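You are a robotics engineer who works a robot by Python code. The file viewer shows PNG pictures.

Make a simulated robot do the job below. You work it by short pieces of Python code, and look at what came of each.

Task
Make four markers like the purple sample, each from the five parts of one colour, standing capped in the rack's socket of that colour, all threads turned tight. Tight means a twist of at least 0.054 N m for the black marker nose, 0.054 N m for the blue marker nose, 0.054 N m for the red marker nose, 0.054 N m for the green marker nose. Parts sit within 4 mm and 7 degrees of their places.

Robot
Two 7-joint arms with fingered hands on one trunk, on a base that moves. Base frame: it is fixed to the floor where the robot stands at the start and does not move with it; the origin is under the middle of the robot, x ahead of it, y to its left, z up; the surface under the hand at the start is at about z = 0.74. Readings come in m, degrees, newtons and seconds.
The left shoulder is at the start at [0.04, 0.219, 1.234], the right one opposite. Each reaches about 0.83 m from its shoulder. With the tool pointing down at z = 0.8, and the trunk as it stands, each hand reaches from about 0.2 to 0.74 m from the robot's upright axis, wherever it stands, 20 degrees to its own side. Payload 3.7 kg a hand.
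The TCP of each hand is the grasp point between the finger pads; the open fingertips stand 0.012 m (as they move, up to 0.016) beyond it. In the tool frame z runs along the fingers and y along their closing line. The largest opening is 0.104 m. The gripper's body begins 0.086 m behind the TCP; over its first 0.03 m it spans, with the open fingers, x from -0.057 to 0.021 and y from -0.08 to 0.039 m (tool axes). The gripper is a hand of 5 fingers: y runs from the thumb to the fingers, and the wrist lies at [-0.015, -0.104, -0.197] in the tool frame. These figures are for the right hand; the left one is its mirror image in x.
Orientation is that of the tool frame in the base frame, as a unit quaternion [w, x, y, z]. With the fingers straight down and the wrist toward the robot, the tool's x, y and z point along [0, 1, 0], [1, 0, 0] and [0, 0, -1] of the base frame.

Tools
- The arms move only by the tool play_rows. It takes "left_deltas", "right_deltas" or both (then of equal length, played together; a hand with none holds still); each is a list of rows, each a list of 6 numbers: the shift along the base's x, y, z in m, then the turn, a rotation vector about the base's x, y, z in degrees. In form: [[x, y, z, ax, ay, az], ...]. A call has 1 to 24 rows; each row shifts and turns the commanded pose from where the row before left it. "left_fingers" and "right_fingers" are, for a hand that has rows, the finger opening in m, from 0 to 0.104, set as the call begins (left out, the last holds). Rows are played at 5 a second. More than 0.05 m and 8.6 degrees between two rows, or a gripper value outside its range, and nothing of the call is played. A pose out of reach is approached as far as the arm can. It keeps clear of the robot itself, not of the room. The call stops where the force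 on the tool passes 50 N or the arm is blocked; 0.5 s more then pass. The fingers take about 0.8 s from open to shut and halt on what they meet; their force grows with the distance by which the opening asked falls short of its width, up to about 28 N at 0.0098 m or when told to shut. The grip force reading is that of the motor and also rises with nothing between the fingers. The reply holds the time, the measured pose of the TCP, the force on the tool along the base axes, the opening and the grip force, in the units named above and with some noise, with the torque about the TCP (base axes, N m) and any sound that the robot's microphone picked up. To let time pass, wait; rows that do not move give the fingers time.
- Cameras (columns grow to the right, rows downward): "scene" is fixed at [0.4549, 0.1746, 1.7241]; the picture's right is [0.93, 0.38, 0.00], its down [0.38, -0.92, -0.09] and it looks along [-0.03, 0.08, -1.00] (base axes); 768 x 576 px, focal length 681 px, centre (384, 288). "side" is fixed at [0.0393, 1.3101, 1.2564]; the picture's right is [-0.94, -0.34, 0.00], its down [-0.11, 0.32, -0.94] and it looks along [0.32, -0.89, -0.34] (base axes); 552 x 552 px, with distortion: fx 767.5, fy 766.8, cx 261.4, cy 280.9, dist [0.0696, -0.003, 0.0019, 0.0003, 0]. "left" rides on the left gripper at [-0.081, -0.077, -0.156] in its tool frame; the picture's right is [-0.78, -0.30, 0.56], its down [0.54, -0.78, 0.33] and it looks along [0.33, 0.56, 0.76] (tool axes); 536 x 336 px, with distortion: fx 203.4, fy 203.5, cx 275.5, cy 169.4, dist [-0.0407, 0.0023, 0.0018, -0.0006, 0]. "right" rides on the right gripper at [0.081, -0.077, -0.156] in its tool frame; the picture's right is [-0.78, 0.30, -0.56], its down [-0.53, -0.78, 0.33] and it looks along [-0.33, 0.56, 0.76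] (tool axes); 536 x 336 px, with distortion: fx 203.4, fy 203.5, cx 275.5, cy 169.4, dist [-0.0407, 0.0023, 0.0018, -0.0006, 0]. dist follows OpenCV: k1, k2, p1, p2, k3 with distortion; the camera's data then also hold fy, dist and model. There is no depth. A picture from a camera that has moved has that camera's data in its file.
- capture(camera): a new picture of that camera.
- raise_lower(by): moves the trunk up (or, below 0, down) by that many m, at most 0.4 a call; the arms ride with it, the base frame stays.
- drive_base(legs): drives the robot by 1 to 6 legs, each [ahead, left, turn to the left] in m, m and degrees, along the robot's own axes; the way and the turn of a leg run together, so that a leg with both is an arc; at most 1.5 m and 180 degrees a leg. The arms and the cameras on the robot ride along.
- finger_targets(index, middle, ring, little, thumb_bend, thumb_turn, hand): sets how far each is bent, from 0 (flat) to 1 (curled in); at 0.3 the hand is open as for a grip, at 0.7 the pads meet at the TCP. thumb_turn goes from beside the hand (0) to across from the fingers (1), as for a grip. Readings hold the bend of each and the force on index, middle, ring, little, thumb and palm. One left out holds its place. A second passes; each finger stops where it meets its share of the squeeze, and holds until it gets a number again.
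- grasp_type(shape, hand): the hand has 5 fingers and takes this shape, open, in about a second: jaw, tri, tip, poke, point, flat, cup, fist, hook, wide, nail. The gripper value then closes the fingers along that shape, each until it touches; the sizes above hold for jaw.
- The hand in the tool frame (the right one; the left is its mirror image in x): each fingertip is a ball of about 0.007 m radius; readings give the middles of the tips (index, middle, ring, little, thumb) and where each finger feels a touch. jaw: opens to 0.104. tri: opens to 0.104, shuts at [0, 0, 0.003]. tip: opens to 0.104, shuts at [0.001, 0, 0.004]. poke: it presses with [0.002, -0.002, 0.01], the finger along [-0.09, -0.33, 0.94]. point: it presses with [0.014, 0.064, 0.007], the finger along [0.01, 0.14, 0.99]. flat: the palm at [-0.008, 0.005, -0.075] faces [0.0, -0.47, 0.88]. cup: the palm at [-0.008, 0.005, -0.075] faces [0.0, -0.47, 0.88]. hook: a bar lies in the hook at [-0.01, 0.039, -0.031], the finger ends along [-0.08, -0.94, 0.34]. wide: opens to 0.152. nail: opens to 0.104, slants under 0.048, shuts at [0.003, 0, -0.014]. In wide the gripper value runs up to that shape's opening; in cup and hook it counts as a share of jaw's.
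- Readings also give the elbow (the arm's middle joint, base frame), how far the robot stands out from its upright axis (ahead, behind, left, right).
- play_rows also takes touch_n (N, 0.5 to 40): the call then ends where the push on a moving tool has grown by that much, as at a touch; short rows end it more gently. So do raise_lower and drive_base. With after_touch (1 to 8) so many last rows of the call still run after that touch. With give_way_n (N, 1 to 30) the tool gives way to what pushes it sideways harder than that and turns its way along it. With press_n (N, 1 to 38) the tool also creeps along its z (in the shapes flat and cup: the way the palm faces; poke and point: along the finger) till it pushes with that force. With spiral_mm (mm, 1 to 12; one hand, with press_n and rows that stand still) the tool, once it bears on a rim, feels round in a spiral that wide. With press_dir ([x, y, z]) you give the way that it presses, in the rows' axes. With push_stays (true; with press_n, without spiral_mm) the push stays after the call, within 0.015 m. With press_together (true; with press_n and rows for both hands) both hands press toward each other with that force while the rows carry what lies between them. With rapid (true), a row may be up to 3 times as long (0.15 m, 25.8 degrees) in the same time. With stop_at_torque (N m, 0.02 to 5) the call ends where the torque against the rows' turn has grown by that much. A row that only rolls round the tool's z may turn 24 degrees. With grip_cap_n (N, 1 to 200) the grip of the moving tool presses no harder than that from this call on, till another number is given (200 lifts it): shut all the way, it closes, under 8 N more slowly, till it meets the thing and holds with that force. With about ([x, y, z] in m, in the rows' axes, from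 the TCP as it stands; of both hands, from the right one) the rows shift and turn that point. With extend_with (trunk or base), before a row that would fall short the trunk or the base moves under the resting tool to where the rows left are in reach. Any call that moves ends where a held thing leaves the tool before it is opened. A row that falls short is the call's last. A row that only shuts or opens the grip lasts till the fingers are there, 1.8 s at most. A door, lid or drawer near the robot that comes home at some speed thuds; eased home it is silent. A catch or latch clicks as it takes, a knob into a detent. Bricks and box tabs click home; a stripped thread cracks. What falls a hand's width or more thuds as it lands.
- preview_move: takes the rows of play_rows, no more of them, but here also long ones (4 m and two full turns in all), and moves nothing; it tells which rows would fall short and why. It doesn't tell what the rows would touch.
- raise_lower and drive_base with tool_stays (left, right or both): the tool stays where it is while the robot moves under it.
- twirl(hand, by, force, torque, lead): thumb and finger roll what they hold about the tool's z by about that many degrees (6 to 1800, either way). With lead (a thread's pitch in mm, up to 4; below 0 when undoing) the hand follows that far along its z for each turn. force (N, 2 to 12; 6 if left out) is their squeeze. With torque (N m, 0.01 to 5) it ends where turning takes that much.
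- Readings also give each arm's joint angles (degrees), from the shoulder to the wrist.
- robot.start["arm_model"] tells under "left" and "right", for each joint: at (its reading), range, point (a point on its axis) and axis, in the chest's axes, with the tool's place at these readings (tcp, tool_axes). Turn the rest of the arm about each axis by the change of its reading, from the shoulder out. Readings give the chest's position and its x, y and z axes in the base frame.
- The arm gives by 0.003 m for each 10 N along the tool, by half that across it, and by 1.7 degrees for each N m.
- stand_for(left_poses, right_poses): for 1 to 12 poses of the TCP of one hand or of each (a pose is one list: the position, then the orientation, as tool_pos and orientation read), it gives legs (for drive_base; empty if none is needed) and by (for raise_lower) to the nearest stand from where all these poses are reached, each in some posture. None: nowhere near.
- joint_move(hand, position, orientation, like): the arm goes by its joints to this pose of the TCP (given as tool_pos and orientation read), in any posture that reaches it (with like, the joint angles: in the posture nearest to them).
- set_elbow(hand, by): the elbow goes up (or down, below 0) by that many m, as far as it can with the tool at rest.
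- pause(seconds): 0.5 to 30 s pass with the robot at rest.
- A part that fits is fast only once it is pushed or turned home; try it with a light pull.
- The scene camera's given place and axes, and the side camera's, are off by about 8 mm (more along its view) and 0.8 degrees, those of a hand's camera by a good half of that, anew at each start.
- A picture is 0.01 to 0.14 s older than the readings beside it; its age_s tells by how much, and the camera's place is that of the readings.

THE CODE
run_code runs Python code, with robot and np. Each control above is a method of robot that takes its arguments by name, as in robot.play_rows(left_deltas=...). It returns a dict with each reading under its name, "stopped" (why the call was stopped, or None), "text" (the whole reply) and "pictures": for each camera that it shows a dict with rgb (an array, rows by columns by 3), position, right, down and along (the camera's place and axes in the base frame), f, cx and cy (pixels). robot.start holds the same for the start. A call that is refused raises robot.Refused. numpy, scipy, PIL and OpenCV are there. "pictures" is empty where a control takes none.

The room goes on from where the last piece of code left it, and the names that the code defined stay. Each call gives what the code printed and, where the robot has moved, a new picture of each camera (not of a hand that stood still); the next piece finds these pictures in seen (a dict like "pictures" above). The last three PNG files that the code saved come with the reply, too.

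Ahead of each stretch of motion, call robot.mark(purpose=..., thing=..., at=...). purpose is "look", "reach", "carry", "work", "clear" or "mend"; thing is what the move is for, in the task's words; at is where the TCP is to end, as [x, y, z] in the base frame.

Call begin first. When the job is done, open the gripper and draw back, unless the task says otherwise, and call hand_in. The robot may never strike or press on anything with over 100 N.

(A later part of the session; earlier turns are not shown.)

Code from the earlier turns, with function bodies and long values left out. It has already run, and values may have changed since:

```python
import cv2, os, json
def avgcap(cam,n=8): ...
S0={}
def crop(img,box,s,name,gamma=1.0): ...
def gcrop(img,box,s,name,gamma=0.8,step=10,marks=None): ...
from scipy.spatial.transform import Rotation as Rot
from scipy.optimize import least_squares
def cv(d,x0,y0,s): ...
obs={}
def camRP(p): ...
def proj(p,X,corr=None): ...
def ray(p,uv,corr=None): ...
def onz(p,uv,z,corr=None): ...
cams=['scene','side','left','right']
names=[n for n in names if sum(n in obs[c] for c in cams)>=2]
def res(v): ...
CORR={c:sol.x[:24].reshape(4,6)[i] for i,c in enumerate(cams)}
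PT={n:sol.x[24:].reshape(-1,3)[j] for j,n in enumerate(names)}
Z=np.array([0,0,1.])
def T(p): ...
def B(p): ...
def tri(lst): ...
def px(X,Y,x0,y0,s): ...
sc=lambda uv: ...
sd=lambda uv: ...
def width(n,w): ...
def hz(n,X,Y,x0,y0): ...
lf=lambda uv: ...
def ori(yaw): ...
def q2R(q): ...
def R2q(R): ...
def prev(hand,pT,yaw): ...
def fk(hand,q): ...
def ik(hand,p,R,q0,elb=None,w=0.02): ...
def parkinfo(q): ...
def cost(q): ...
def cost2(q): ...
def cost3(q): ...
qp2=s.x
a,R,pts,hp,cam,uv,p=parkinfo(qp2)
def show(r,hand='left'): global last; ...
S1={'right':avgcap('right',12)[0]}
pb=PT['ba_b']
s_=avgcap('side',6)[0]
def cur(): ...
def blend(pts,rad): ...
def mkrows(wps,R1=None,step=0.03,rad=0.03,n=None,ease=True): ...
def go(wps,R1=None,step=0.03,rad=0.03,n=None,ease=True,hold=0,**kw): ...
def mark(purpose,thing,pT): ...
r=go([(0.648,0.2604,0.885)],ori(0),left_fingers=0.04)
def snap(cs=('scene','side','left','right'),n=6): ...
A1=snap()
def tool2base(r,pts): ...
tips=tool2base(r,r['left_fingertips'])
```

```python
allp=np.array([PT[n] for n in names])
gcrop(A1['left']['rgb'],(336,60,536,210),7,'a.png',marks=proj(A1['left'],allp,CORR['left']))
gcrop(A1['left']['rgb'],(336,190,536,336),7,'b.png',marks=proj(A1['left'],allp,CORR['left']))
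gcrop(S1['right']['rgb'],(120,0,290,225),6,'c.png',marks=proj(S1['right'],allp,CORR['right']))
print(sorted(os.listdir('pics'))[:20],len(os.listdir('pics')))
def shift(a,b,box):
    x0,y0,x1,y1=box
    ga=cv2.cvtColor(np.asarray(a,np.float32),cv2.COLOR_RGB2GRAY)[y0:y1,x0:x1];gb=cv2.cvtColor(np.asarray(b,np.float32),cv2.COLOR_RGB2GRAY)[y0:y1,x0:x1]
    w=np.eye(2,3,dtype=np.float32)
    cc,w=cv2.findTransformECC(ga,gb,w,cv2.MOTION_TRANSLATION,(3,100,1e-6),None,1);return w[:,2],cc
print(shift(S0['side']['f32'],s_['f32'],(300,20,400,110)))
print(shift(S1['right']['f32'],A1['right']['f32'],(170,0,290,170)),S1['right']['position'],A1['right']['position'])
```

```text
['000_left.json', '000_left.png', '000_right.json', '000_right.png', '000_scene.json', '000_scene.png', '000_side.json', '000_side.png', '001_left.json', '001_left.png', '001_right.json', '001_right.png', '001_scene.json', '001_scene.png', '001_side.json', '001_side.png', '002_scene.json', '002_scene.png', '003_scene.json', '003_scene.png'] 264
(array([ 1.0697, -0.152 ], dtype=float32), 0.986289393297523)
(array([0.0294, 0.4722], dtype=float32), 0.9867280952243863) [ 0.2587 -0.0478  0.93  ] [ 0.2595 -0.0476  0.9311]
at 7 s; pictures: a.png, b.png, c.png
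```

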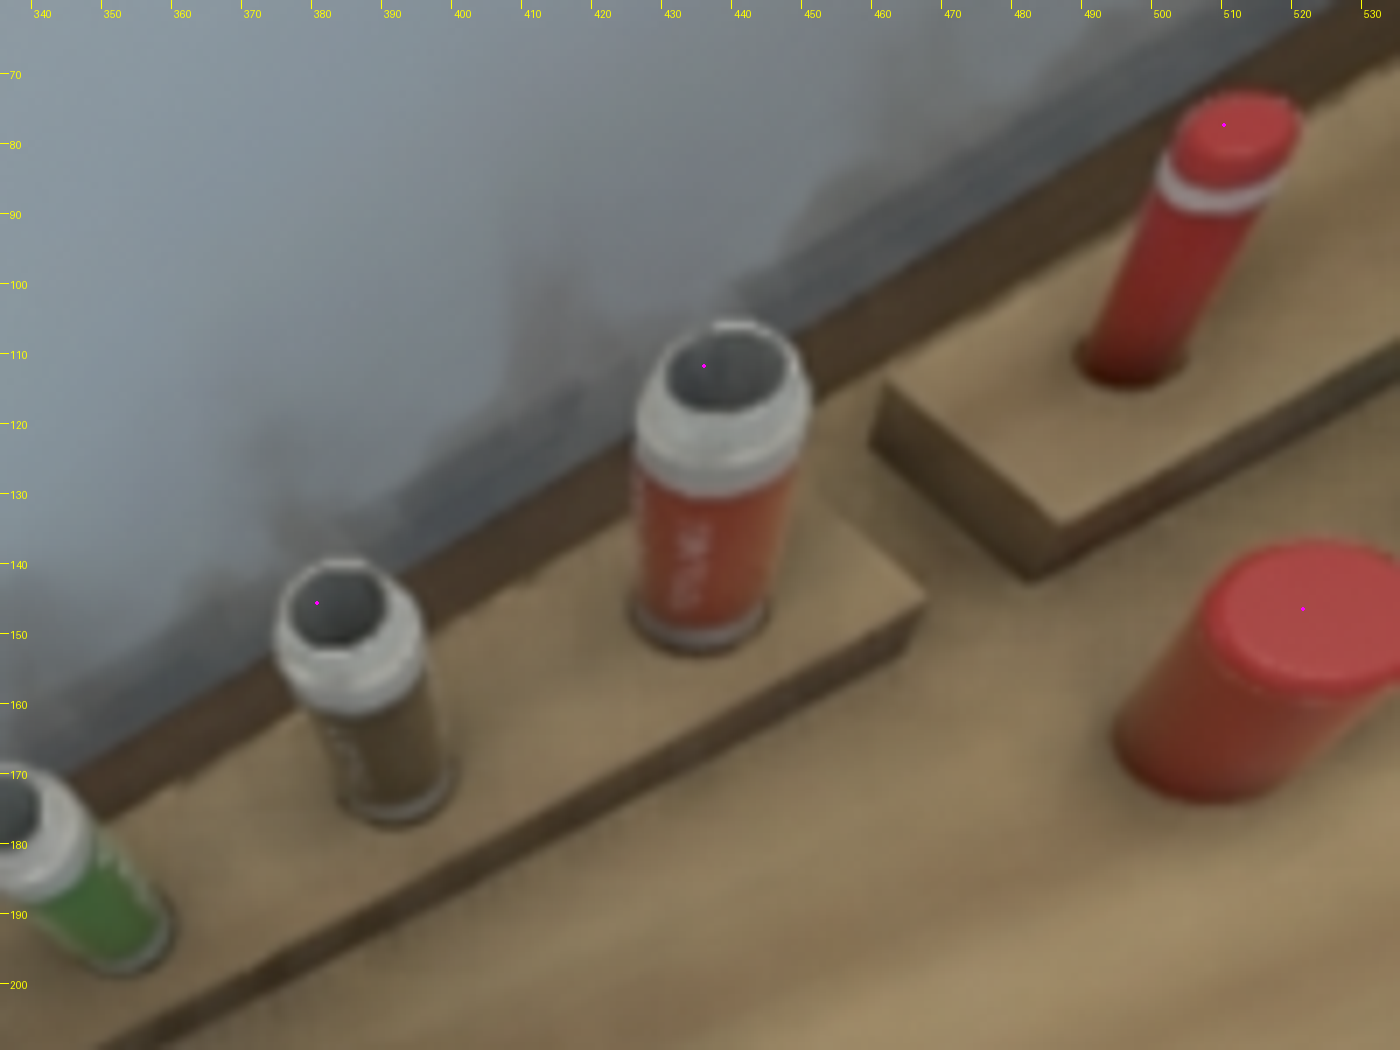

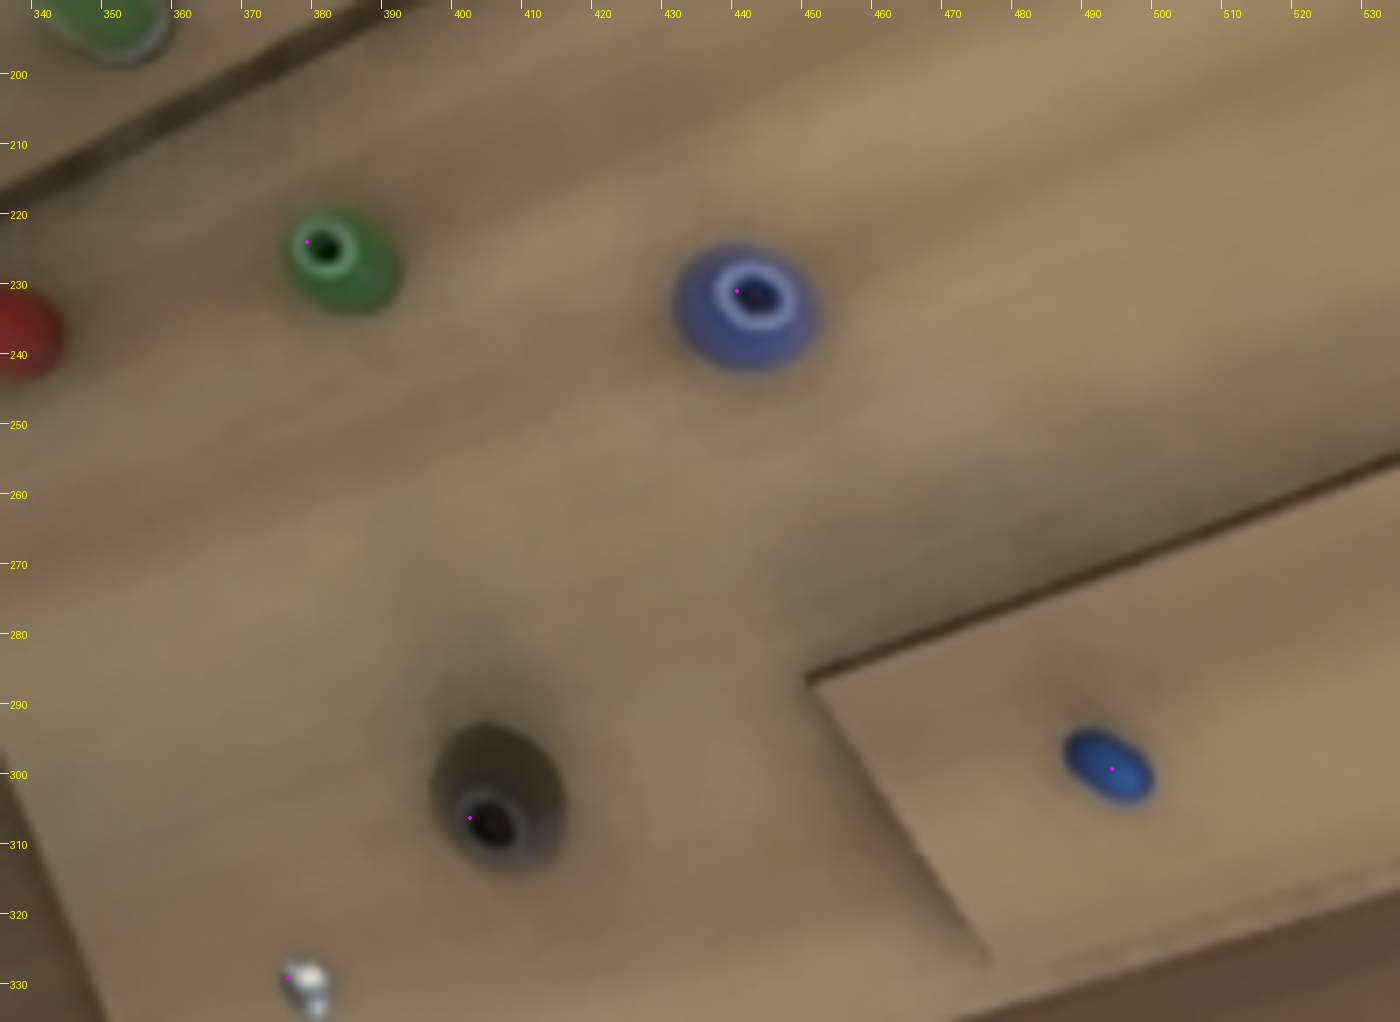

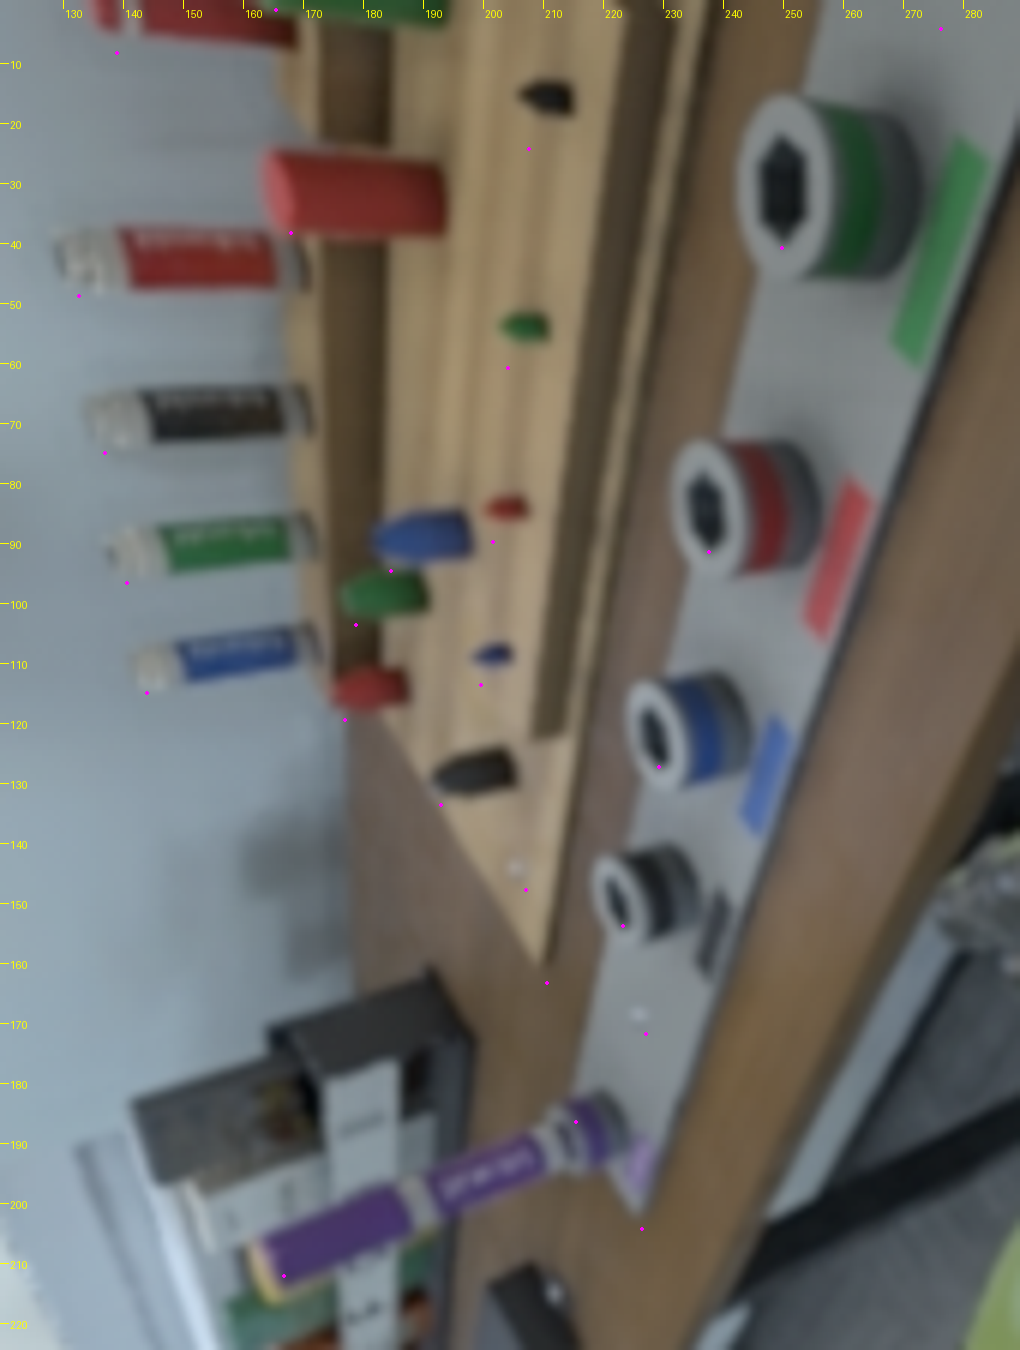

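```python
VIEWS=[dict(cam=c,p=S0[c],obs=dict(obs[c]),fix=[]) for c in cams]
VIEWS.append(dict(cam='left',p=A1['left'],fix=[],obs={**cv(dict(ba_r=(726,371),ba_k=(337,607),co_r=(1239,126),ca_r=(1325,612)),336,60,7),
   **cv(dict(ba_b=(522,552),ba_g=(729,430),no_r=(709,730)),190,90,5),**cv(dict(no_g=(324,246),no_b=(756,296),no_k=(491,825),bsL=(307,985)),336,190,7)}))
VIEWS.append(dict(cam='right',p=S1['right'],fix=[],obs=cv(dict(so_g=(783,187),so_r=(706,511),so_b=(654,734),so_k=(616,902),ni_k=(518,96),ni_g=(499,326),ni_r=(484,509),ni_b=(472,657),no_b=(373,541),no_g=(343,597),no_r=(334,694),no_k=(433,779),bLN=(542,968),rsL=(638,1014),bsL=(516,868),rLN=(637,1215),samp=(265,1272),ca_r=(277,186)),120,0,6)))
tips=tool2base(A1['r'],A1['r']['left_fingertips'])
# fix: (3D point in base frame, pixel, sigma px, rides with this hand camera)
VIEWS[1]['fix']+=[(tips[1],px(279,519,60,210,5),0.6),(tips[0],px(289,492,60,210,5),0.8),(tips[4],px(493,498,60,210,5),0.6)]
VIEWS[0]['fix']+=[(tips[0],px(642,340,400,80,5),0.6),(tips[4],px(425,303,400,80,5),0.8)]
VIEWS[4]['fix']+=[(tips[0],px(437,480,190,90,5),0.6),(tips[1],px(371,522,190,90,5),0.6),(tips[4],px(490,753,190,90,5),0.9)]
def bundle(verbose=True):
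    global CORR,PT
    nv=len(VIEWS);N=len(names)
    def res(v):
        cs=v[:24].reshape(4,6);X=v[24:24+3*N].reshape(-1,3);dv=v[24+3*N:].reshape(nv,6);r=[]
        for i,c in enumerate(cams):
            sp,sr=(0.006,np.radians(0.6)) if i<2 else (0.0035,np.radians(0.4))
            r.append(cs[i,:3]/sp);r.append(cs[i,3:]/sr)
        for k,w in enumerate(VIEWS):
            c=cs[cams.index(w['cam'])];hand=w['cam'] in('left','right')
            idx=[j for j,n in enumerate(names) if n in w['obs']]
            if idx: r.append(((proj(w['p'],X[idx],c+dv[k]*hand)-np.array([w['obs'][names[j]] for j in idx]))/0.3).ravel())
            for P3,uv,s in w['fix']: r.append((proj(w['p'],P3,c)[0]-uv)/s)
            r.append(dv[k,:3]/0.0004);r.append(dv[k,3:]/np.radians(0.08))
        for g in ['so_','no_','ba_','ca_','co_','ni_']:
            z=X[[j for j,n in enumerate(names) if n.startswith(g)],2]; r.append((z-z.mean())/0.0002)
        z=X[[names.index(n) for n in ('rLN','rLF','rRN','rRF','bLN','bRN')],2]; r.append((z-z.mean())/0.0003)
        return np.concatenate(r)
    v0=np.concatenate([np.concatenate([CORR[c] for c in cams]),np.array([PT[n] for n in names]).ravel(),np.zeros(6*nv)])
    sol=least_squares(res,v0,loss='soft_l1',x_scale=1e-3)
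    CORR={c:sol.x[:24].reshape(4,6)[i] for i,c in enumerate(cams)}
    PT={n:sol.x[24:24+3*N].reshape(-1,3)[j] for j,n in enumerate(names)}
    dv=sol.x[24+3*N:].reshape(nv,6)
    cov=np.linalg.inv(sol.jac.T@sol.jac);sdv=np.sqrt(np.diag(cov))
    if verbose:
        for c in cams: print(c,CORR[c][:3]*1000,np.degrees(CORR[c][3:]))
        for k,w in enumerate(VIEWS):
            e=np.array([proj(w['p'],PT[n],CORR[w['cam']]+dv[k])[0]-w['obs'][n] for n in names if n in w['obs']]+[[0,0]])
            print(w['cam'],'rms',e.std(0).round(2),'max',abs(e).max().round(2),'dv',(dv[k,:3]*1000).round(2),np.degrees(dv[k,3:]).round(2),'fix',[(proj(w['p'],P3,CORR[w['cam']])[0]-uv).round(1).tolist() for P3,uv,s in w['fix']])
        for j,n in enumerate(names):
            if '_' in n or n=='samp' or n=='bLN': print(n,T(PT[n]),(sdv[24+3*j:27+3*j]*1000).round(2))
bundle()
# knuckle reach toward the wall
def on_v(p,uv,v,corr):
    t,d=ray(p,uv,corr);t=T(t);d=T(d);return t+d*(v-t[1])/d[1]
print('knuckle',on_v(A1['side'],px(138,385,60,210,5),0.2594+0.011,CORR['side'])-T(A1['r']['left_tool_pos']))
print('poster',T(tri([(S0['scene'],px(392,565,500,0,4),CORR['scene']),(S0['left'],px(634,288,0,0,3),CORR['left']),(A1['left'],(192,56),CORR['left'])])))
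```

```text
scene [ 2.7115  2.551  -2.0066] [ 0.372   0.3349 -0.2013]
side [-1.8959 -2.0963 -4.3318] [ 0.0325  0.3729 -0.1835]
left [ 0.8756 -3.8545 -3.3733] [ 0.255  -0.0325 -0.0559]
right [4.5438 6.9311 0.7996] [-0.3605  0.215   0.5469]
scene rms [0.11 0.13] max 0.33 dv [-0.  0. -0.] [ 0. -0.  0.] fix [[-0.5, 0.1], [-0.2, -0.6]]
side rms [0.17 0.18] max 0.71 dv [-0.  0.  0.] [ 0. -0. -0.] fix [[-0.4, -0.5], [-0.2, -0.3], [0.2, -0.3]]
left rms [0.15 0.23] max 0.54 dv [ 0.62  0.08 -0.16] [-0.04  0.08 -0.03] fix []
right rms [0.22 0.14] max 0.55 dv [ 0.56 -0.02 -0.24] [0.01 0.03 0.1 ] fix []
left rms [0.1  0.12] max 0.27 dv [0.07 0.01 0.16] [ 0.02 -0.    0.02] fix [[-0.1, -0.7], [-1.0, -0.2], [-1.0, 1.0]]
right rms [0.3  0.47] max 1.8 dv [-0.42  0.07  0.26] [-0.02 -0.02 -0.06] fix []
bLN [0.4946 0.2899 0.7454] [0.72 0.64 0.7 ]
ba_b [0.6694 0.2546 0.8426] [0.5  0.53 0.57]
ba_g [0.669  0.1998 0.8426] [0.48 0.51 0.57]
ba_k [0.6689 0.1447 0.8426] [0.52 0.56 0.57]
ba_r [0.6685 0.0897 0.8425] [0.58 0.63 0.58]
ca_b [ 0.5785 -0.0673  0.7936] [0.84 0.91 0.63]
ca_g [ 0.6233 -0.0117  0.7935] [0.75 0.8  0.62]
ca_k [ 0.5582 -0.1278  0.7935] [0.94 1.04 0.63]
ca_r [0.6173 0.0436 0.7936] [0.64 0.69 0.61]
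co_b [ 0.6672 -0.1458  0.8227] [0.95 1.07 0.65]
co_g [ 0.6675 -0.0907  0.8227] [0.85 0.96 0.65]
co_k [ 0.6676 -0.0356  0.8227] [0.76 0.85 0.64]
co_r [0.6685 0.0191 0.8228] [0.68 0.75 0.65]
ni_b [0.5184 0.1396 0.7729] [0.69 0.65 0.63]
ni_g [0.5178 0.0298 0.7729] [0.77 0.75 0.64]
ni_k [ 0.5176 -0.0247  0.7729] [0.83 0.83 0.64]
ni_r [0.5181 0.0844 0.773 ] [0.72 0.69 0.64]
no_b [0.5838 0.1418 0.7763] [0.58 0.53 0.59]
no_g [0.6159 0.1901 0.7763] [0.54 0.51 0.59]
no_k [0.536  0.2124 0.7762] [0.61 0.5  0.59]
no_r [0.6304 0.2512 0.7763] [0.53 0.54 0.59]
samp [0.4245 0.3111 0.8827] [0.7  0.64 0.79]
so_b [0.4234 0.0904 0.7679] [0.8  0.66 0.66]
so_g [ 0.4226 -0.0499  0.7679] [0.93 0.89 0.66]
so_k [0.4236 0.1605 0.7679] [0.77 0.61 0.67]
so_r [0.423  0.0204 0.7679] [0.86 0.76 0.66]
knuckle [0.0598 0.011  0.0332]
poster [0.7266 0.2227 0.9992]
at 7 s; pictures: none, as the robot has not moved
```

```python
TH=np.radians(21.6)
U=np.array([np.cos(TH),np.sin(TH),0]);V=np.array([-np.sin(TH),np.cos(TH),0]);RT=np.array([U,V,Z]).T
for n in ['ba_b','ba_r','co_b','so_k','so_g']: print(n,T(PT[n]))
def toolT(yaw,xy):
    # offset in table frame of a tool-frame (x,y) vector
    return T(ori(yaw).apply([xy[0],xy[1],0]))
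YB=20
g=T(PT['ba_b'])-toolT(YB,(0,0.0008));g[2]=0.815
mark('reach','blue marker barrel',g)
print(robot.preview_move(left_deltas=mkrows([g+[0,0,0.05],g],ori(YB),step=0.012,rad=0.012))['text'])
p0,_=cur()
rows=mkrows([g+[0,0,0.052]],ori(YB),n=5,ease=False)
rows+=[[0,0,-0.052/6,0,0,0]]*6
r=robot.play_rows(left_deltas=rows,left_fingers=0.034,touch_n=4);show(r);print(g,r['left_fingertips'])
A2=snap()
tips=tool2base(r,r['left_fingertips']);allp=np.array([PT[n] for n in names])
gcrop(A2['side']['rgb'],(60,250,220,410),6,'a.png',marks=proj(A2['side'],tips,CORR['side']))
gcrop(A2['left']['rgb'],(210,140,350,280),7,'b.png',marks=proj(A2['left'],np.vstack([tips,allp]),CORR['left']))
```

```text
ba_b [0.6681 0.258  0.8426]
ba_r [0.668  0.093  0.8425]
co_b [ 0.668  -0.1424  0.8227]
so_k [0.4228 0.1627 0.7679]
so_g [ 0.4229 -0.0478  0.7679]
every row is in reach
left fingertips at the last pose, as now bent (base frame): [[0.552, 0.497, 0.812], [0.54, 0.51, 0.812], [0.504, 0.499, 0.871], [0.495, 0.508, 0.878], [0.505, 0.467, 0.813]]
t 10.7 stop None | T [0.6677 0.2583 0.8148] rot(uvz) [ 0.4 -0.2 19.6] F [-1.   0.2 -0.7] M [ 0.009 -0.004  0.   ] w 0.0355 g 0.0 ff [0.0, 0.0, 0.0, 0.0, 0.0, 0.0]
   >> left joints allow a turn about the tool's z of: [90.0, -80.0]
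[0.6673 0.2577 0.815 ] [[-0.0091, 0.0252, 0.0045], [0.009, 0.0236, 0.0034], [0.0255, -0.0076, -0.0556], [0.037, -0.0078, -0.0615], [0.0001, -0.0251, 0.0032]]
at 11 s; pictures: scene, left, side, a.png, b.png
```

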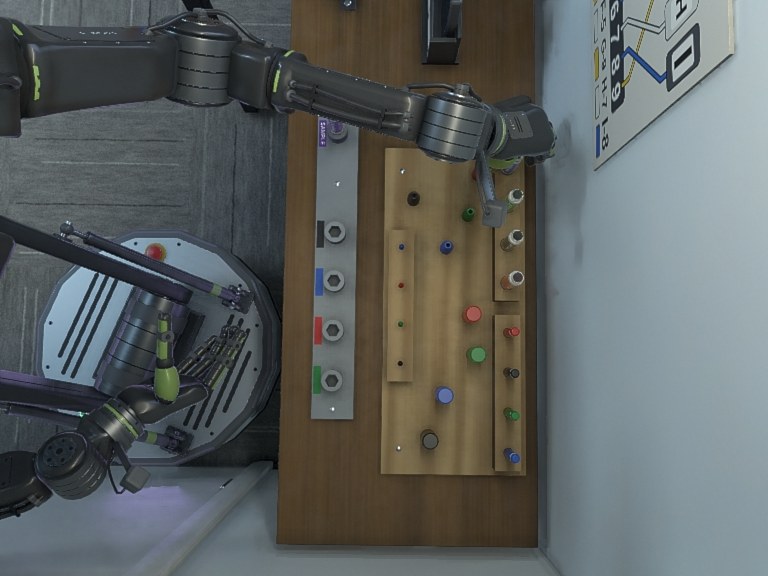

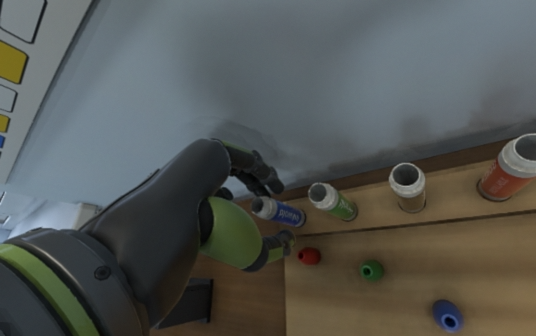

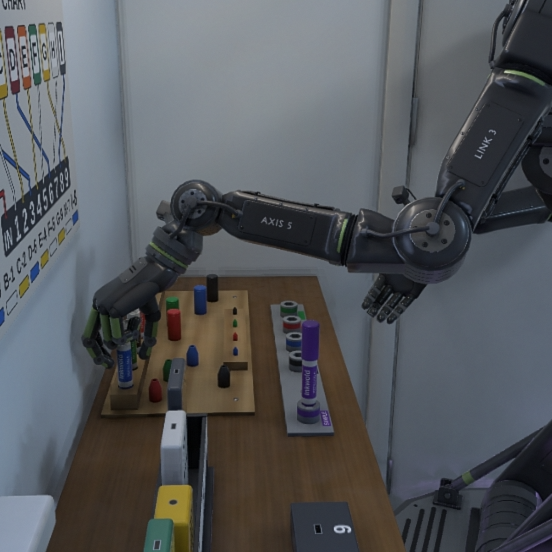

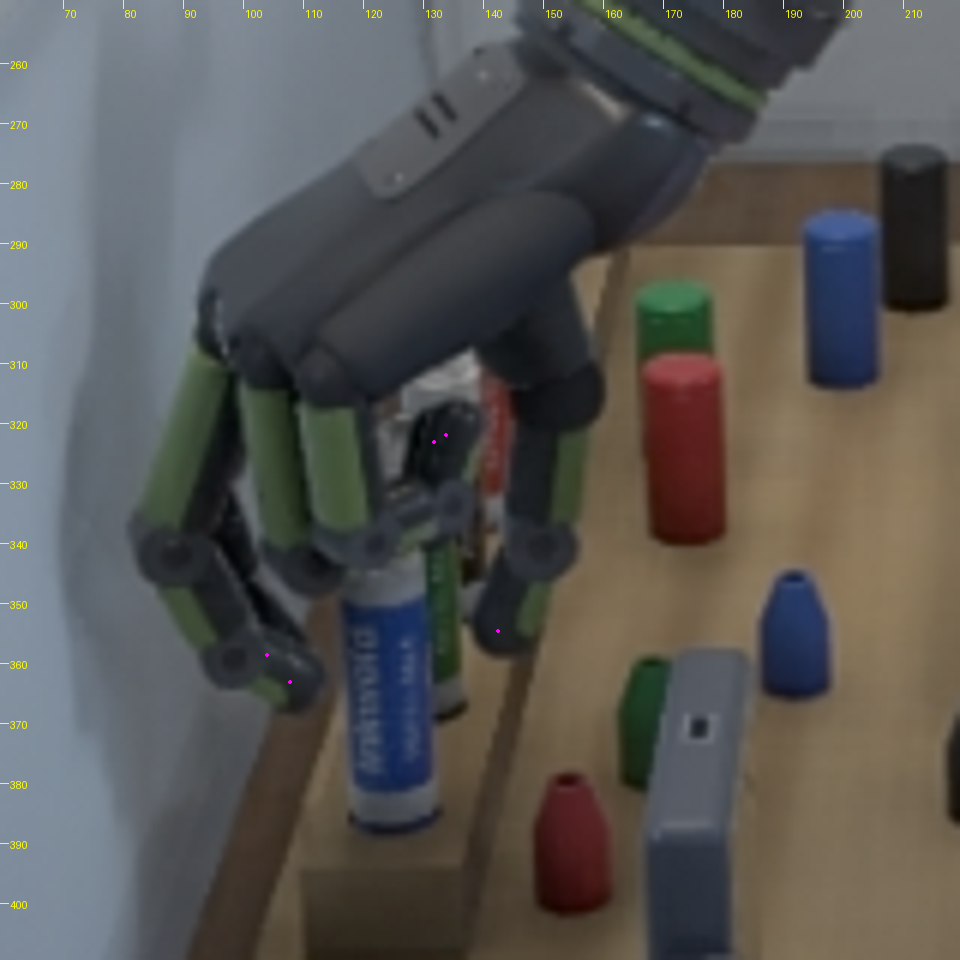

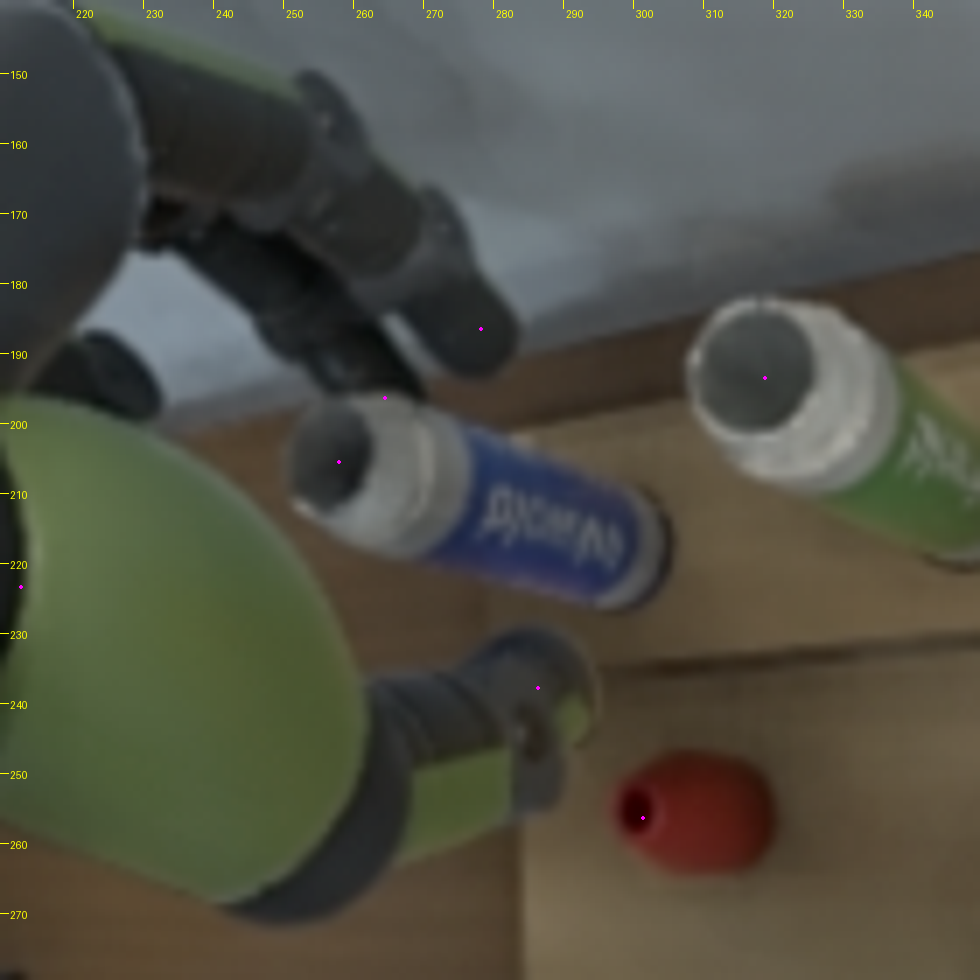

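```python
def darkblob(p,uv,rad,frac=0.5,up=4):
    # centroid of the dark hole nearest uv
    g=p['f32'].max(2) if False else p['f32'].mean(2)
    x0=int(uv[0]-rad*1.9);y0=int(uv[1]-rad*1.9);n=int(rad*3.8)+2
    if x0<0 or y0<0 or x0+n>g.shape[1] or y0+n>g.shape[0]: return None
    a=cv2.resize(g[y0:y0+n,x0:x0+n],None,fx=up,fy=up,interpolation=cv2.INTER_CUBIC)
    c=np.array([(uv[0]-x0+0.5)*up-0.5,(uv[1]-y0+0.5)*up-0.5])
    for it in range(3):
        pts=[]
        for ang in np.linspace(0,2*np.pi,36,endpoint=False):
            d=np.array([np.cos(ang),np.sin(ang)]);rr=np.arange(rad*0.45*up,rad*1.6*up,0.5)
            xy=c+rr[:,None]*d
            v=cv2.remap(a,xy[:,0].astype(np.float32)[None],xy[:,1].astype(np.float32)[None],cv2.INTER_LINEAR,borderMode=cv2.BORDER_REPLICATE)[0]
            gr=np.gradient(v);k=gr.argmax();pts.append(xy[k])
        pts=np.array(pts,np.float32);e=cv2.fitEllipse(pts)
        for j in range(2):
            th=np.radians(e[2]);Rm=np.array([[np.cos(th),np.sin(th)],[-np.sin(th),np.cos(th)]])
            rn=np.linalg.norm((pts-np.array(e[0]))@Rm.T/(np.array(e[1])/2),axis=1)
            ok=abs(rn-1)<max(0.05,np.percentile(abs(rn-1),75));e=cv2.fitEllipse(pts[ok])
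        c=np.array(e[0])
    return np.array([x0+(c[0]+0.5)/up-0.5,y0+(c[1]+0.5)/up-0.5]),np.array(e[1])/up
def rpx(p,P3,r):
    R,t=camRP(p);return r*p['f']/((P3-t)@R[:,2])
HOLE={'ba':0.0058,'no':0.0026,'so':0.0085}
def autoobs(p,cam,ns):
    o={}
    for n in ns:
        uv=proj(p,PT[n],CORR[cam])[0];b=darkblob(p,uv,rpx(p,PT[n],HOLE[n[:2]]))
        if b is None: continue
        print(n,'pred',uv.round(1),'d',(b[0]-uv).round(2),'dia mm',(b[1]/rpx(p,PT[n],0.001)).round(1));o[n]=tuple(b[0])
    return o
o=autoobs(A2['left'],'left',['ba_b','ba_g','ba_k','ba_r','no_r','no_g','no_b'])
print(A2['left']['position'],tool2base(A2['r'],[-0.081,-0.077,-0.156]))
o1=autoobs(A1['left'],'left',['ba_b','ba_g','ba_k','ba_r','no_r','no_g','no_b','no_k'])
print({n:(np.array(o1[n])-VIEWS[4]['obs'][n]).round(2) for n in o1})
```

```text
ba_b pred [257.9 205.5] d [-1.22 -2.24] dia mm [ 9.9 15.6]
ba_g pred [318.8 193.5] d [-1.07 -0.93] dia mm [11.2 12.4]
ba_k pred [407.1 175.4] d [-1.78 -0.87] dia mm [11.8 14.3]
no_r pred [301.4 256.3] d [-1.02 -1.03] dia mm [4.9 6.3]
no_g pred [367.9 272.1] d [-1.53 -1.02] dia mm [5.5 6.7]
no_b pred [451.5 323.3] d [-2.01 -1.48] dia mm [5.3 7.7]
[0.5213 0.3733 0.9703] [[0.5213 0.3731 0.97  ]]
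ba_b pred [294.  200.1] d [0.31 0.25] dia mm [10.9 12.7]
ba_g pred [335.4 175.4] d [0.33 0.27] dia mm [11.4 12.4]
ba_k pred [383.5 146.2] d [0.36 0.36] dia mm [11.  13.7]
ba_r pred [439.1 112.4] d [0.29 0.21] dia mm [10.1 15.3]
no_r pred [331.2 235.4] d [0.15 0.33] dia mm [4.6 5.5]
no_g pred [381.8 224.5] d [-0.09  0.46] dia mm [5.  5.8]
no_b pred [443.4 231.7] d [ 0.04 -0.01] dia mm [5.1 7.1]
no_k pred [405.5 307.1] d [0.34 0.38] dia mm [5.3 7.5]
{'ba_b': array([0.45, 0.42]), 'ba_g': array([0.45, 0.13]), 'ba_k': array([0.23, 0.31]), 'ba_r': array([0.13, 0.15]), 'no_r': array([0.08, 0.27]), 'no_g': array([-0.11,  0.33]), 'no_b': array([-0.04, -0.09]), 'no_k': array([0.22, 0.13])}
at 11 s; pictures: none, as the robot has not moved
```

```python
o['ba_b']=px(331,453,210,140,7)
tips=tool2base(A2['r'],A2['r']['left_fingertips'])
VIEWS.append(dict(cam='left',p=A2['left'],obs=o,fix=[(tips[0],px(474,334,210,140,7),0.8),(tips[4],px(538,680,210,140,7),1.2)]))
VIEWS[1]['fix']+=[(tips[1],px(292,680,60,250,6),0.6),(tips[4],px(504,625,60,250,6),0.6)]
VIEWS[4]['obs'].update({n:tuple((np.array(o1[n])+VIEWS[4]['obs'][n])/2) for n in o1})
bundle()
def intool(r,P3): return q2R(r['left_orientation']).inv().apply(np.asarray(P3)-np.array(r['left_tool_pos']))
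def on_toolz(p,r,uv,zt,corr=None):
    t,d=ray(p,uv,CORR['left'] if corr is None else corr);R=q2R(r['left_orientation']).inv()
    t=R.apply(t-np.array(r['left_tool_pos']));d=R.apply(d);return t+d*(zt-t[2])/d[2]
print('barrel top in tool',intool(A2['r'],PT['ba_b']),on_toolz(A2['left'],A2['r'],o['ba_b'],A2['r']['left_tool_pos'][2]-PT['ba_b'][2]))
```

```text
scene [ 2.4055  3.315  -2.362 ] [ 0.4215  0.367  -0.2146]
side [-1.6149 -1.7567 -5.4114] [ 0.0333  0.3521 -0.1502]
left [ 1.2283 -3.7368 -3.5383] [ 0.2611 -0.0829 -0.0728]
right [4.7516 6.8879 0.875 ] [-0.3515  0.1992  0.5347]
scene rms [0.12 0.12] max 0.33 dv [ 0. -0.  0.] [-0.  0.  0.] fix [[-0.7, 0.2], [-0.4, -0.5]]
side rms [0.18 0.17] max 0.7 dv [-0. -0.  0.] [ 0. -0.  0.] fix [[-0.1, -0.7], [0.1, -0.5], [0.4, -0.5], [-0.1, 0.0], [-0.8, 0.8]]
left rms [0.14 0.23] max 0.52 dv [ 0.46  0.1  -0.13] [-0.04  0.07 -0.02] fix []
right rms [0.23 0.14] max 0.55 dv [ 0.45 -0.01 -0.23] [0.01 0.02 0.1 ] fix []
left rms [0.1  0.11] max 0.31 dv [-0.23 -0.13  0.23] [ 0.06 -0.05  0.04] fix [[-0.2, -0.8], [-1.2, -0.3], [-1.2, 0.8]]
right rms [0.3  0.47] max 1.8 dv [-0.35  0.05  0.25] [-0.02 -0.01 -0.06] fix []
left rms [0.06 0.1 ] max 0.26 dv [ 0.4   0.26 -0.06] [-0.05  0.04 -0.03] fix [[0.9, -0.8], [-0.2, 1.0]]
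bLN [0.4933 0.2928 0.745 ] [0.65 0.6  0.63]
ba_b [0.6685 0.2583 0.8424] [0.43 0.48 0.51]
ba_g [0.6682 0.2032 0.8424] [0.41 0.46 0.51]
ba_k [0.6684 0.1483 0.8424] [0.45 0.52 0.52]
ba_r [0.6684 0.0931 0.8423] [0.54 0.61 0.52]
ca_b [ 0.5791 -0.0644  0.7933] [0.8  0.87 0.57]
ca_g [ 0.6237 -0.0085  0.7933] [0.7  0.77 0.57]
ca_k [ 0.5591 -0.125   0.7932] [0.89 1.   0.58]
ca_r [0.6174 0.0468 0.7933] [0.59 0.67 0.56]
co_b [ 0.6683 -0.1424  0.8225] [0.89 1.03 0.6 ]
co_g [ 0.6683 -0.0873  0.8225] [0.8  0.93 0.6 ]
co_k [ 0.6681 -0.0322  0.8225] [0.72 0.82 0.59]
co_r [0.6687 0.0226 0.8226] [0.64 0.73 0.6 ]
ni_b [0.518  0.1424 0.7726] [0.63 0.63 0.57]
ni_g [0.5179 0.0324 0.7726] [0.72 0.73 0.58]
ni_k [ 0.518  -0.0221  0.7726] [0.78 0.81 0.58]
ni_r [0.5179 0.0871 0.7726] [0.66 0.68 0.58]
no_b [0.5834 0.1449 0.776 ] [0.51 0.51 0.52]
no_g [0.6152 0.1935 0.776 ] [0.46 0.46 0.52]
no_k [0.5352 0.2153 0.776 ] [0.54 0.48 0.52]
no_r [0.6295 0.2548 0.776 ] [0.45 0.47 0.52]
samp [0.423  0.3135 0.8823] [0.63 0.6  0.76]
so_b [0.4231 0.0927 0.7675] [0.73 0.64 0.6 ]
so_g [ 0.4231 -0.0478  0.7675] [0.87 0.85 0.6 ]
so_k [0.423  0.1629 0.7675] [0.7  0.59 0.61]
so_r [0.4231 0.0226 0.7675] [0.79 0.73 0.6 ]
barrel top in tool [-0.0001  0.0009 -0.0276] [ 0.0004  0.0019 -0.0276]
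at 11 s; pictures: none, as the robot has not moved
```

```python
r=robot.play_rows(left_deltas=[[0]*6],left_fingers=0.0,grip_cap_n=15);show(r);print(r['left_fingertips'])
A3=snap(('side','left'))
gcrop(A3['side']['rgb'],(60,250,220,410),6,'a.png')
gcrop(A3['left']['rgb'],(210,140,350,280),7,'b.png')
```

```text
t 12.2 stop None | T [0.6678 0.2585 0.8151] rot(uvz) [ 0.4 -0.2 19.6] F [-0.3  0.1 -0.3] M [ 0.006 -0.013  0.01 ] w 0.0115 g 10.9 ff [3.5, 3.3, 0.0, 0.0, 6.9, 0.1]
   >> left joints allow a turn about the tool's z of: [90.0, -80.0]
[[-0.009, 0.0122, 0.0042], [0.0091, 0.0107, 0.004], [0.0255, -0.0078, -0.0567], [0.037, -0.0085, -0.0626], [-0.0008, -0.0153, 0.0037]]
at 12 s; pictures: scene, left, side, a.png, b.png
```

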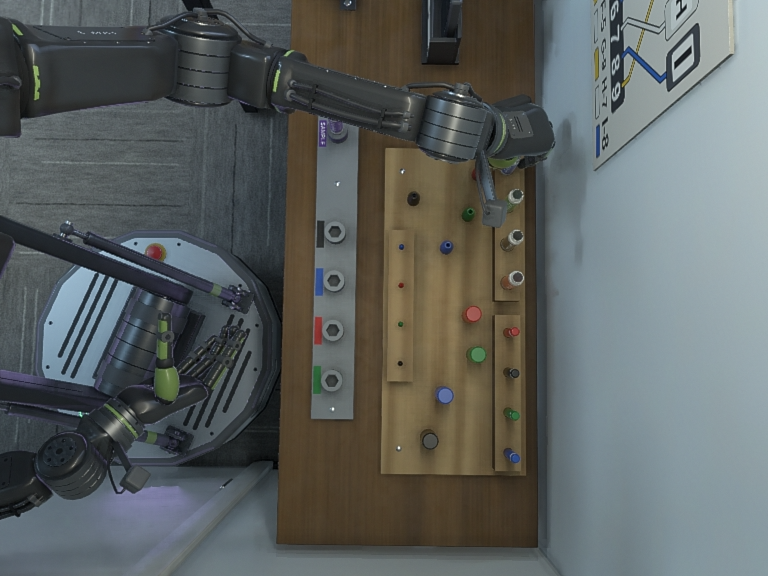

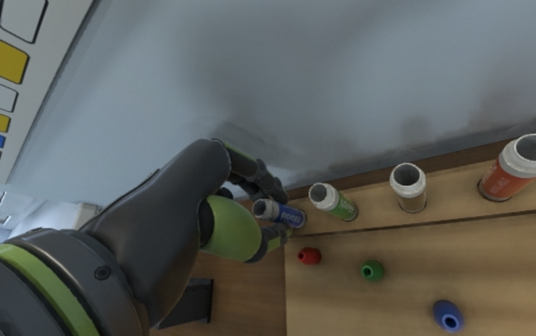

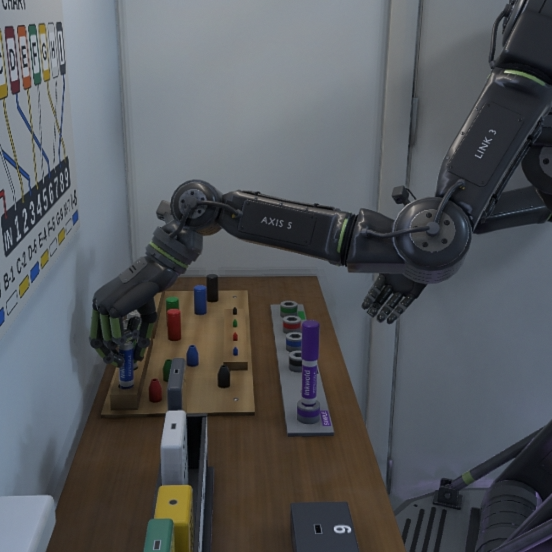

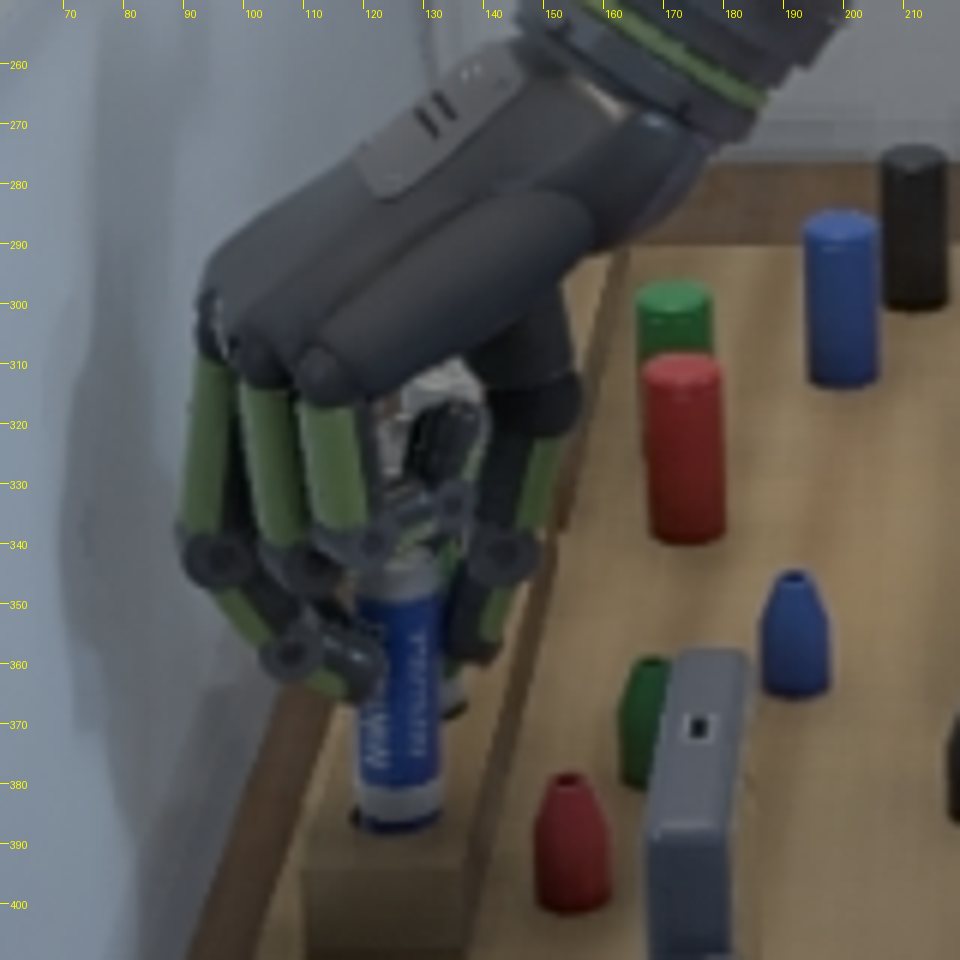

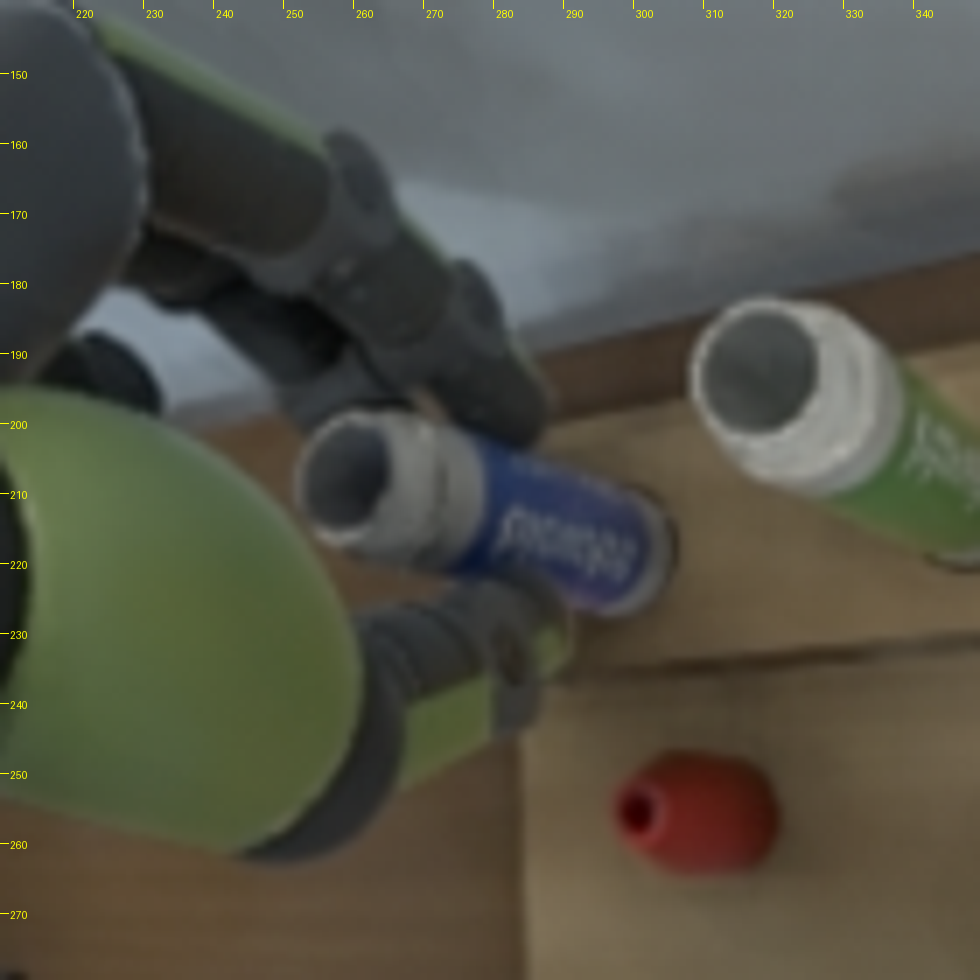

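```python
o=autoobs(A3['left'],'left',['ba_g','ba_k','no_r','no_g','no_b'])
VIEWS[6]=dict(cam='left',p=A3['left'],obs=o,fix=VIEWS[6]['fix'][:0])
bundle(False)
so={c:T(PT['so_'+c]) for c in 'kbrg'};print(so)
p0,_=cur()
tg=np.array([so['b'][0],so['b'][1],0.847])
wp=[p0+[0,0,0.055],np.array([tg[0]+0.02,tg[1]+0.013,0.872]),tg]
mark('carry','blue marker barrel',[tg[0],tg[1],0.815])
rows=[[0,0,0.008,0,0,0],[0,0,0.012,0,0,0],[0,0,0.014,0,0,0]]
sv=last;last=dict(last);last['left_tool_pos']=list(np.array(sv['left_tool_pos'])+[0,0,0.034])
rows+=mkrows(wp,ori(35),step=0.032,rad=0.02)+[[0.]*6]
last=sv
print(len(rows),robot.preview_move(left_deltas=rows)['text'][:200])
```

```text
ba_g pred [319.  193.2] d [-0.9  -0.46] dia mm [11.1 12.7]
ba_k pred [406.9 175.2] d [-0.94 -0.62] dia mm [11.7 14.5]
no_r pred [301.4 255.9] d [-0.85 -0.41] dia mm [5.  5.4]
no_g pred [367.7 271.7] d [-1.15 -0.3 ] dia mm [5.4 6.5]
no_b pred [451.1 322.6] d [-0.85 -0.57] dia mm [5.4 7.6]
{'k': array([0.423 , 0.1629, 0.7675]), 'b': array([0.4231, 0.0928, 0.7676]), 'r': array([0.4231, 0.0227, 0.7676]), 'g': array([ 0.4232, -0.0477,  0.7675])}
17 every row is in reach
left fingertips at the last pose, as now bent (base frame): [[0.373, 0.246, 0.843], [0.357, 0.255, 0.843], [0.334, 0.249, 0.904], [0.325, 0.254, 0.91], [0.351, 0.229, 0.844]]
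at 12 s; pictures: scene, side
```

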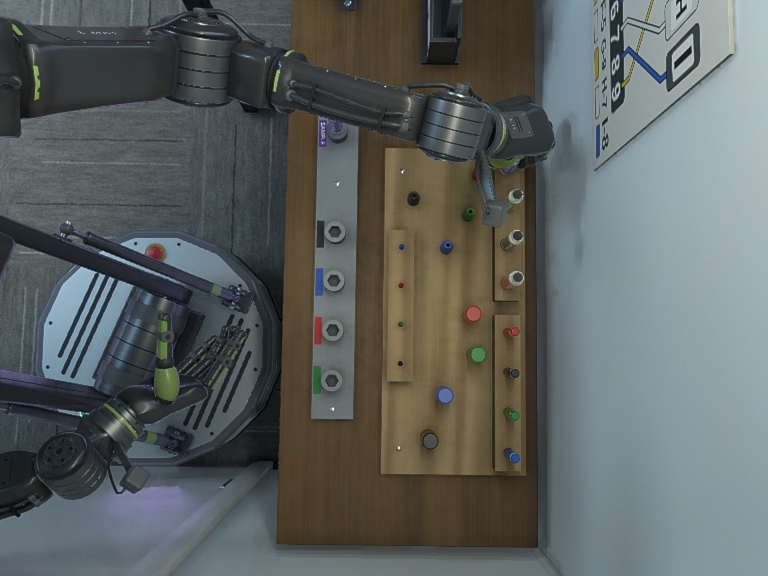

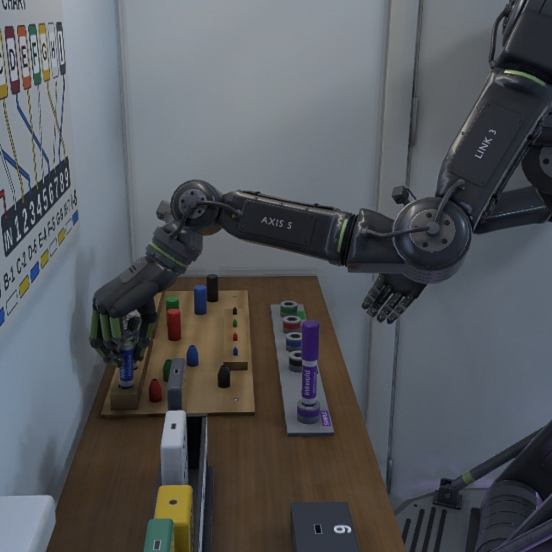

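```python
assert robot.preview_move(left_deltas=rows)['text'].startswith('every row')
r=robot.play_rows(left_deltas=rows);show(r);print(r['left_fingertips'],r['left_joint angles'])
A4=snap(('side','left','right'),10)
def zoom(p,cam,P3,half,s,name,marks=None,gamma=0.7):
    uv=proj(p,P3,CORR[cam])[0];H,W=p['rgb'].shape[:2]
    x0=int(np.clip(uv[0]-half,0,W-2*half));y0=int(np.clip(uv[1]-half,0,H-2*half))
    gcrop(p['f32'],(x0,y0,x0+2*half,y0+2*half),s,name,gamma=gamma,marks=None if marks is None else proj(p,marks,CORR[cam]));print(name,cam,'origin',x0,y0,'scale',s)
c=PT['so_b']+[0,0,0.03]
zoom(A4['side'],'side',c,45,11,'a.png',[PT['so_b']]);zoom(A4['left'],'left',c,45,11,'b.png',[PT['so_b']]);zoom(A4['right'],'right',c,45,11,'c.png',[PT['so_b']])
```

```text
t 16.5 stop None | T [0.4228 0.0933 0.8483] rot(uvz) [ 0.1  0.3 35.2] F [-0.6  0.6  0.3] M [-0.004 -0.009  0.02 ] w 0.0105 g 10.0 ff [5.7, 5.0, 0.0, 0.0, 9.1, 0.0]
   >> left joints allow a turn about the tool's z of: [300.0, -30.0]
[[-0.009, 0.0122, 0.0042], [0.0091, 0.0107, 0.004], [0.0244, -0.0045, -0.0659], [0.0383, -0.0057, -0.0709], [-0.0011, -0.0135, 0.0035]] [-1.2, 13.2, -20.9, 125.1, -25.8, -109.6, 68.3]
a.png side origin 250 272 scale 11
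b.png left origin 254 173 scale 11
c.png right origin 167 81 scale 11
at 17 s; pictures: scene, left, side, a.png, b.png, c.png
```

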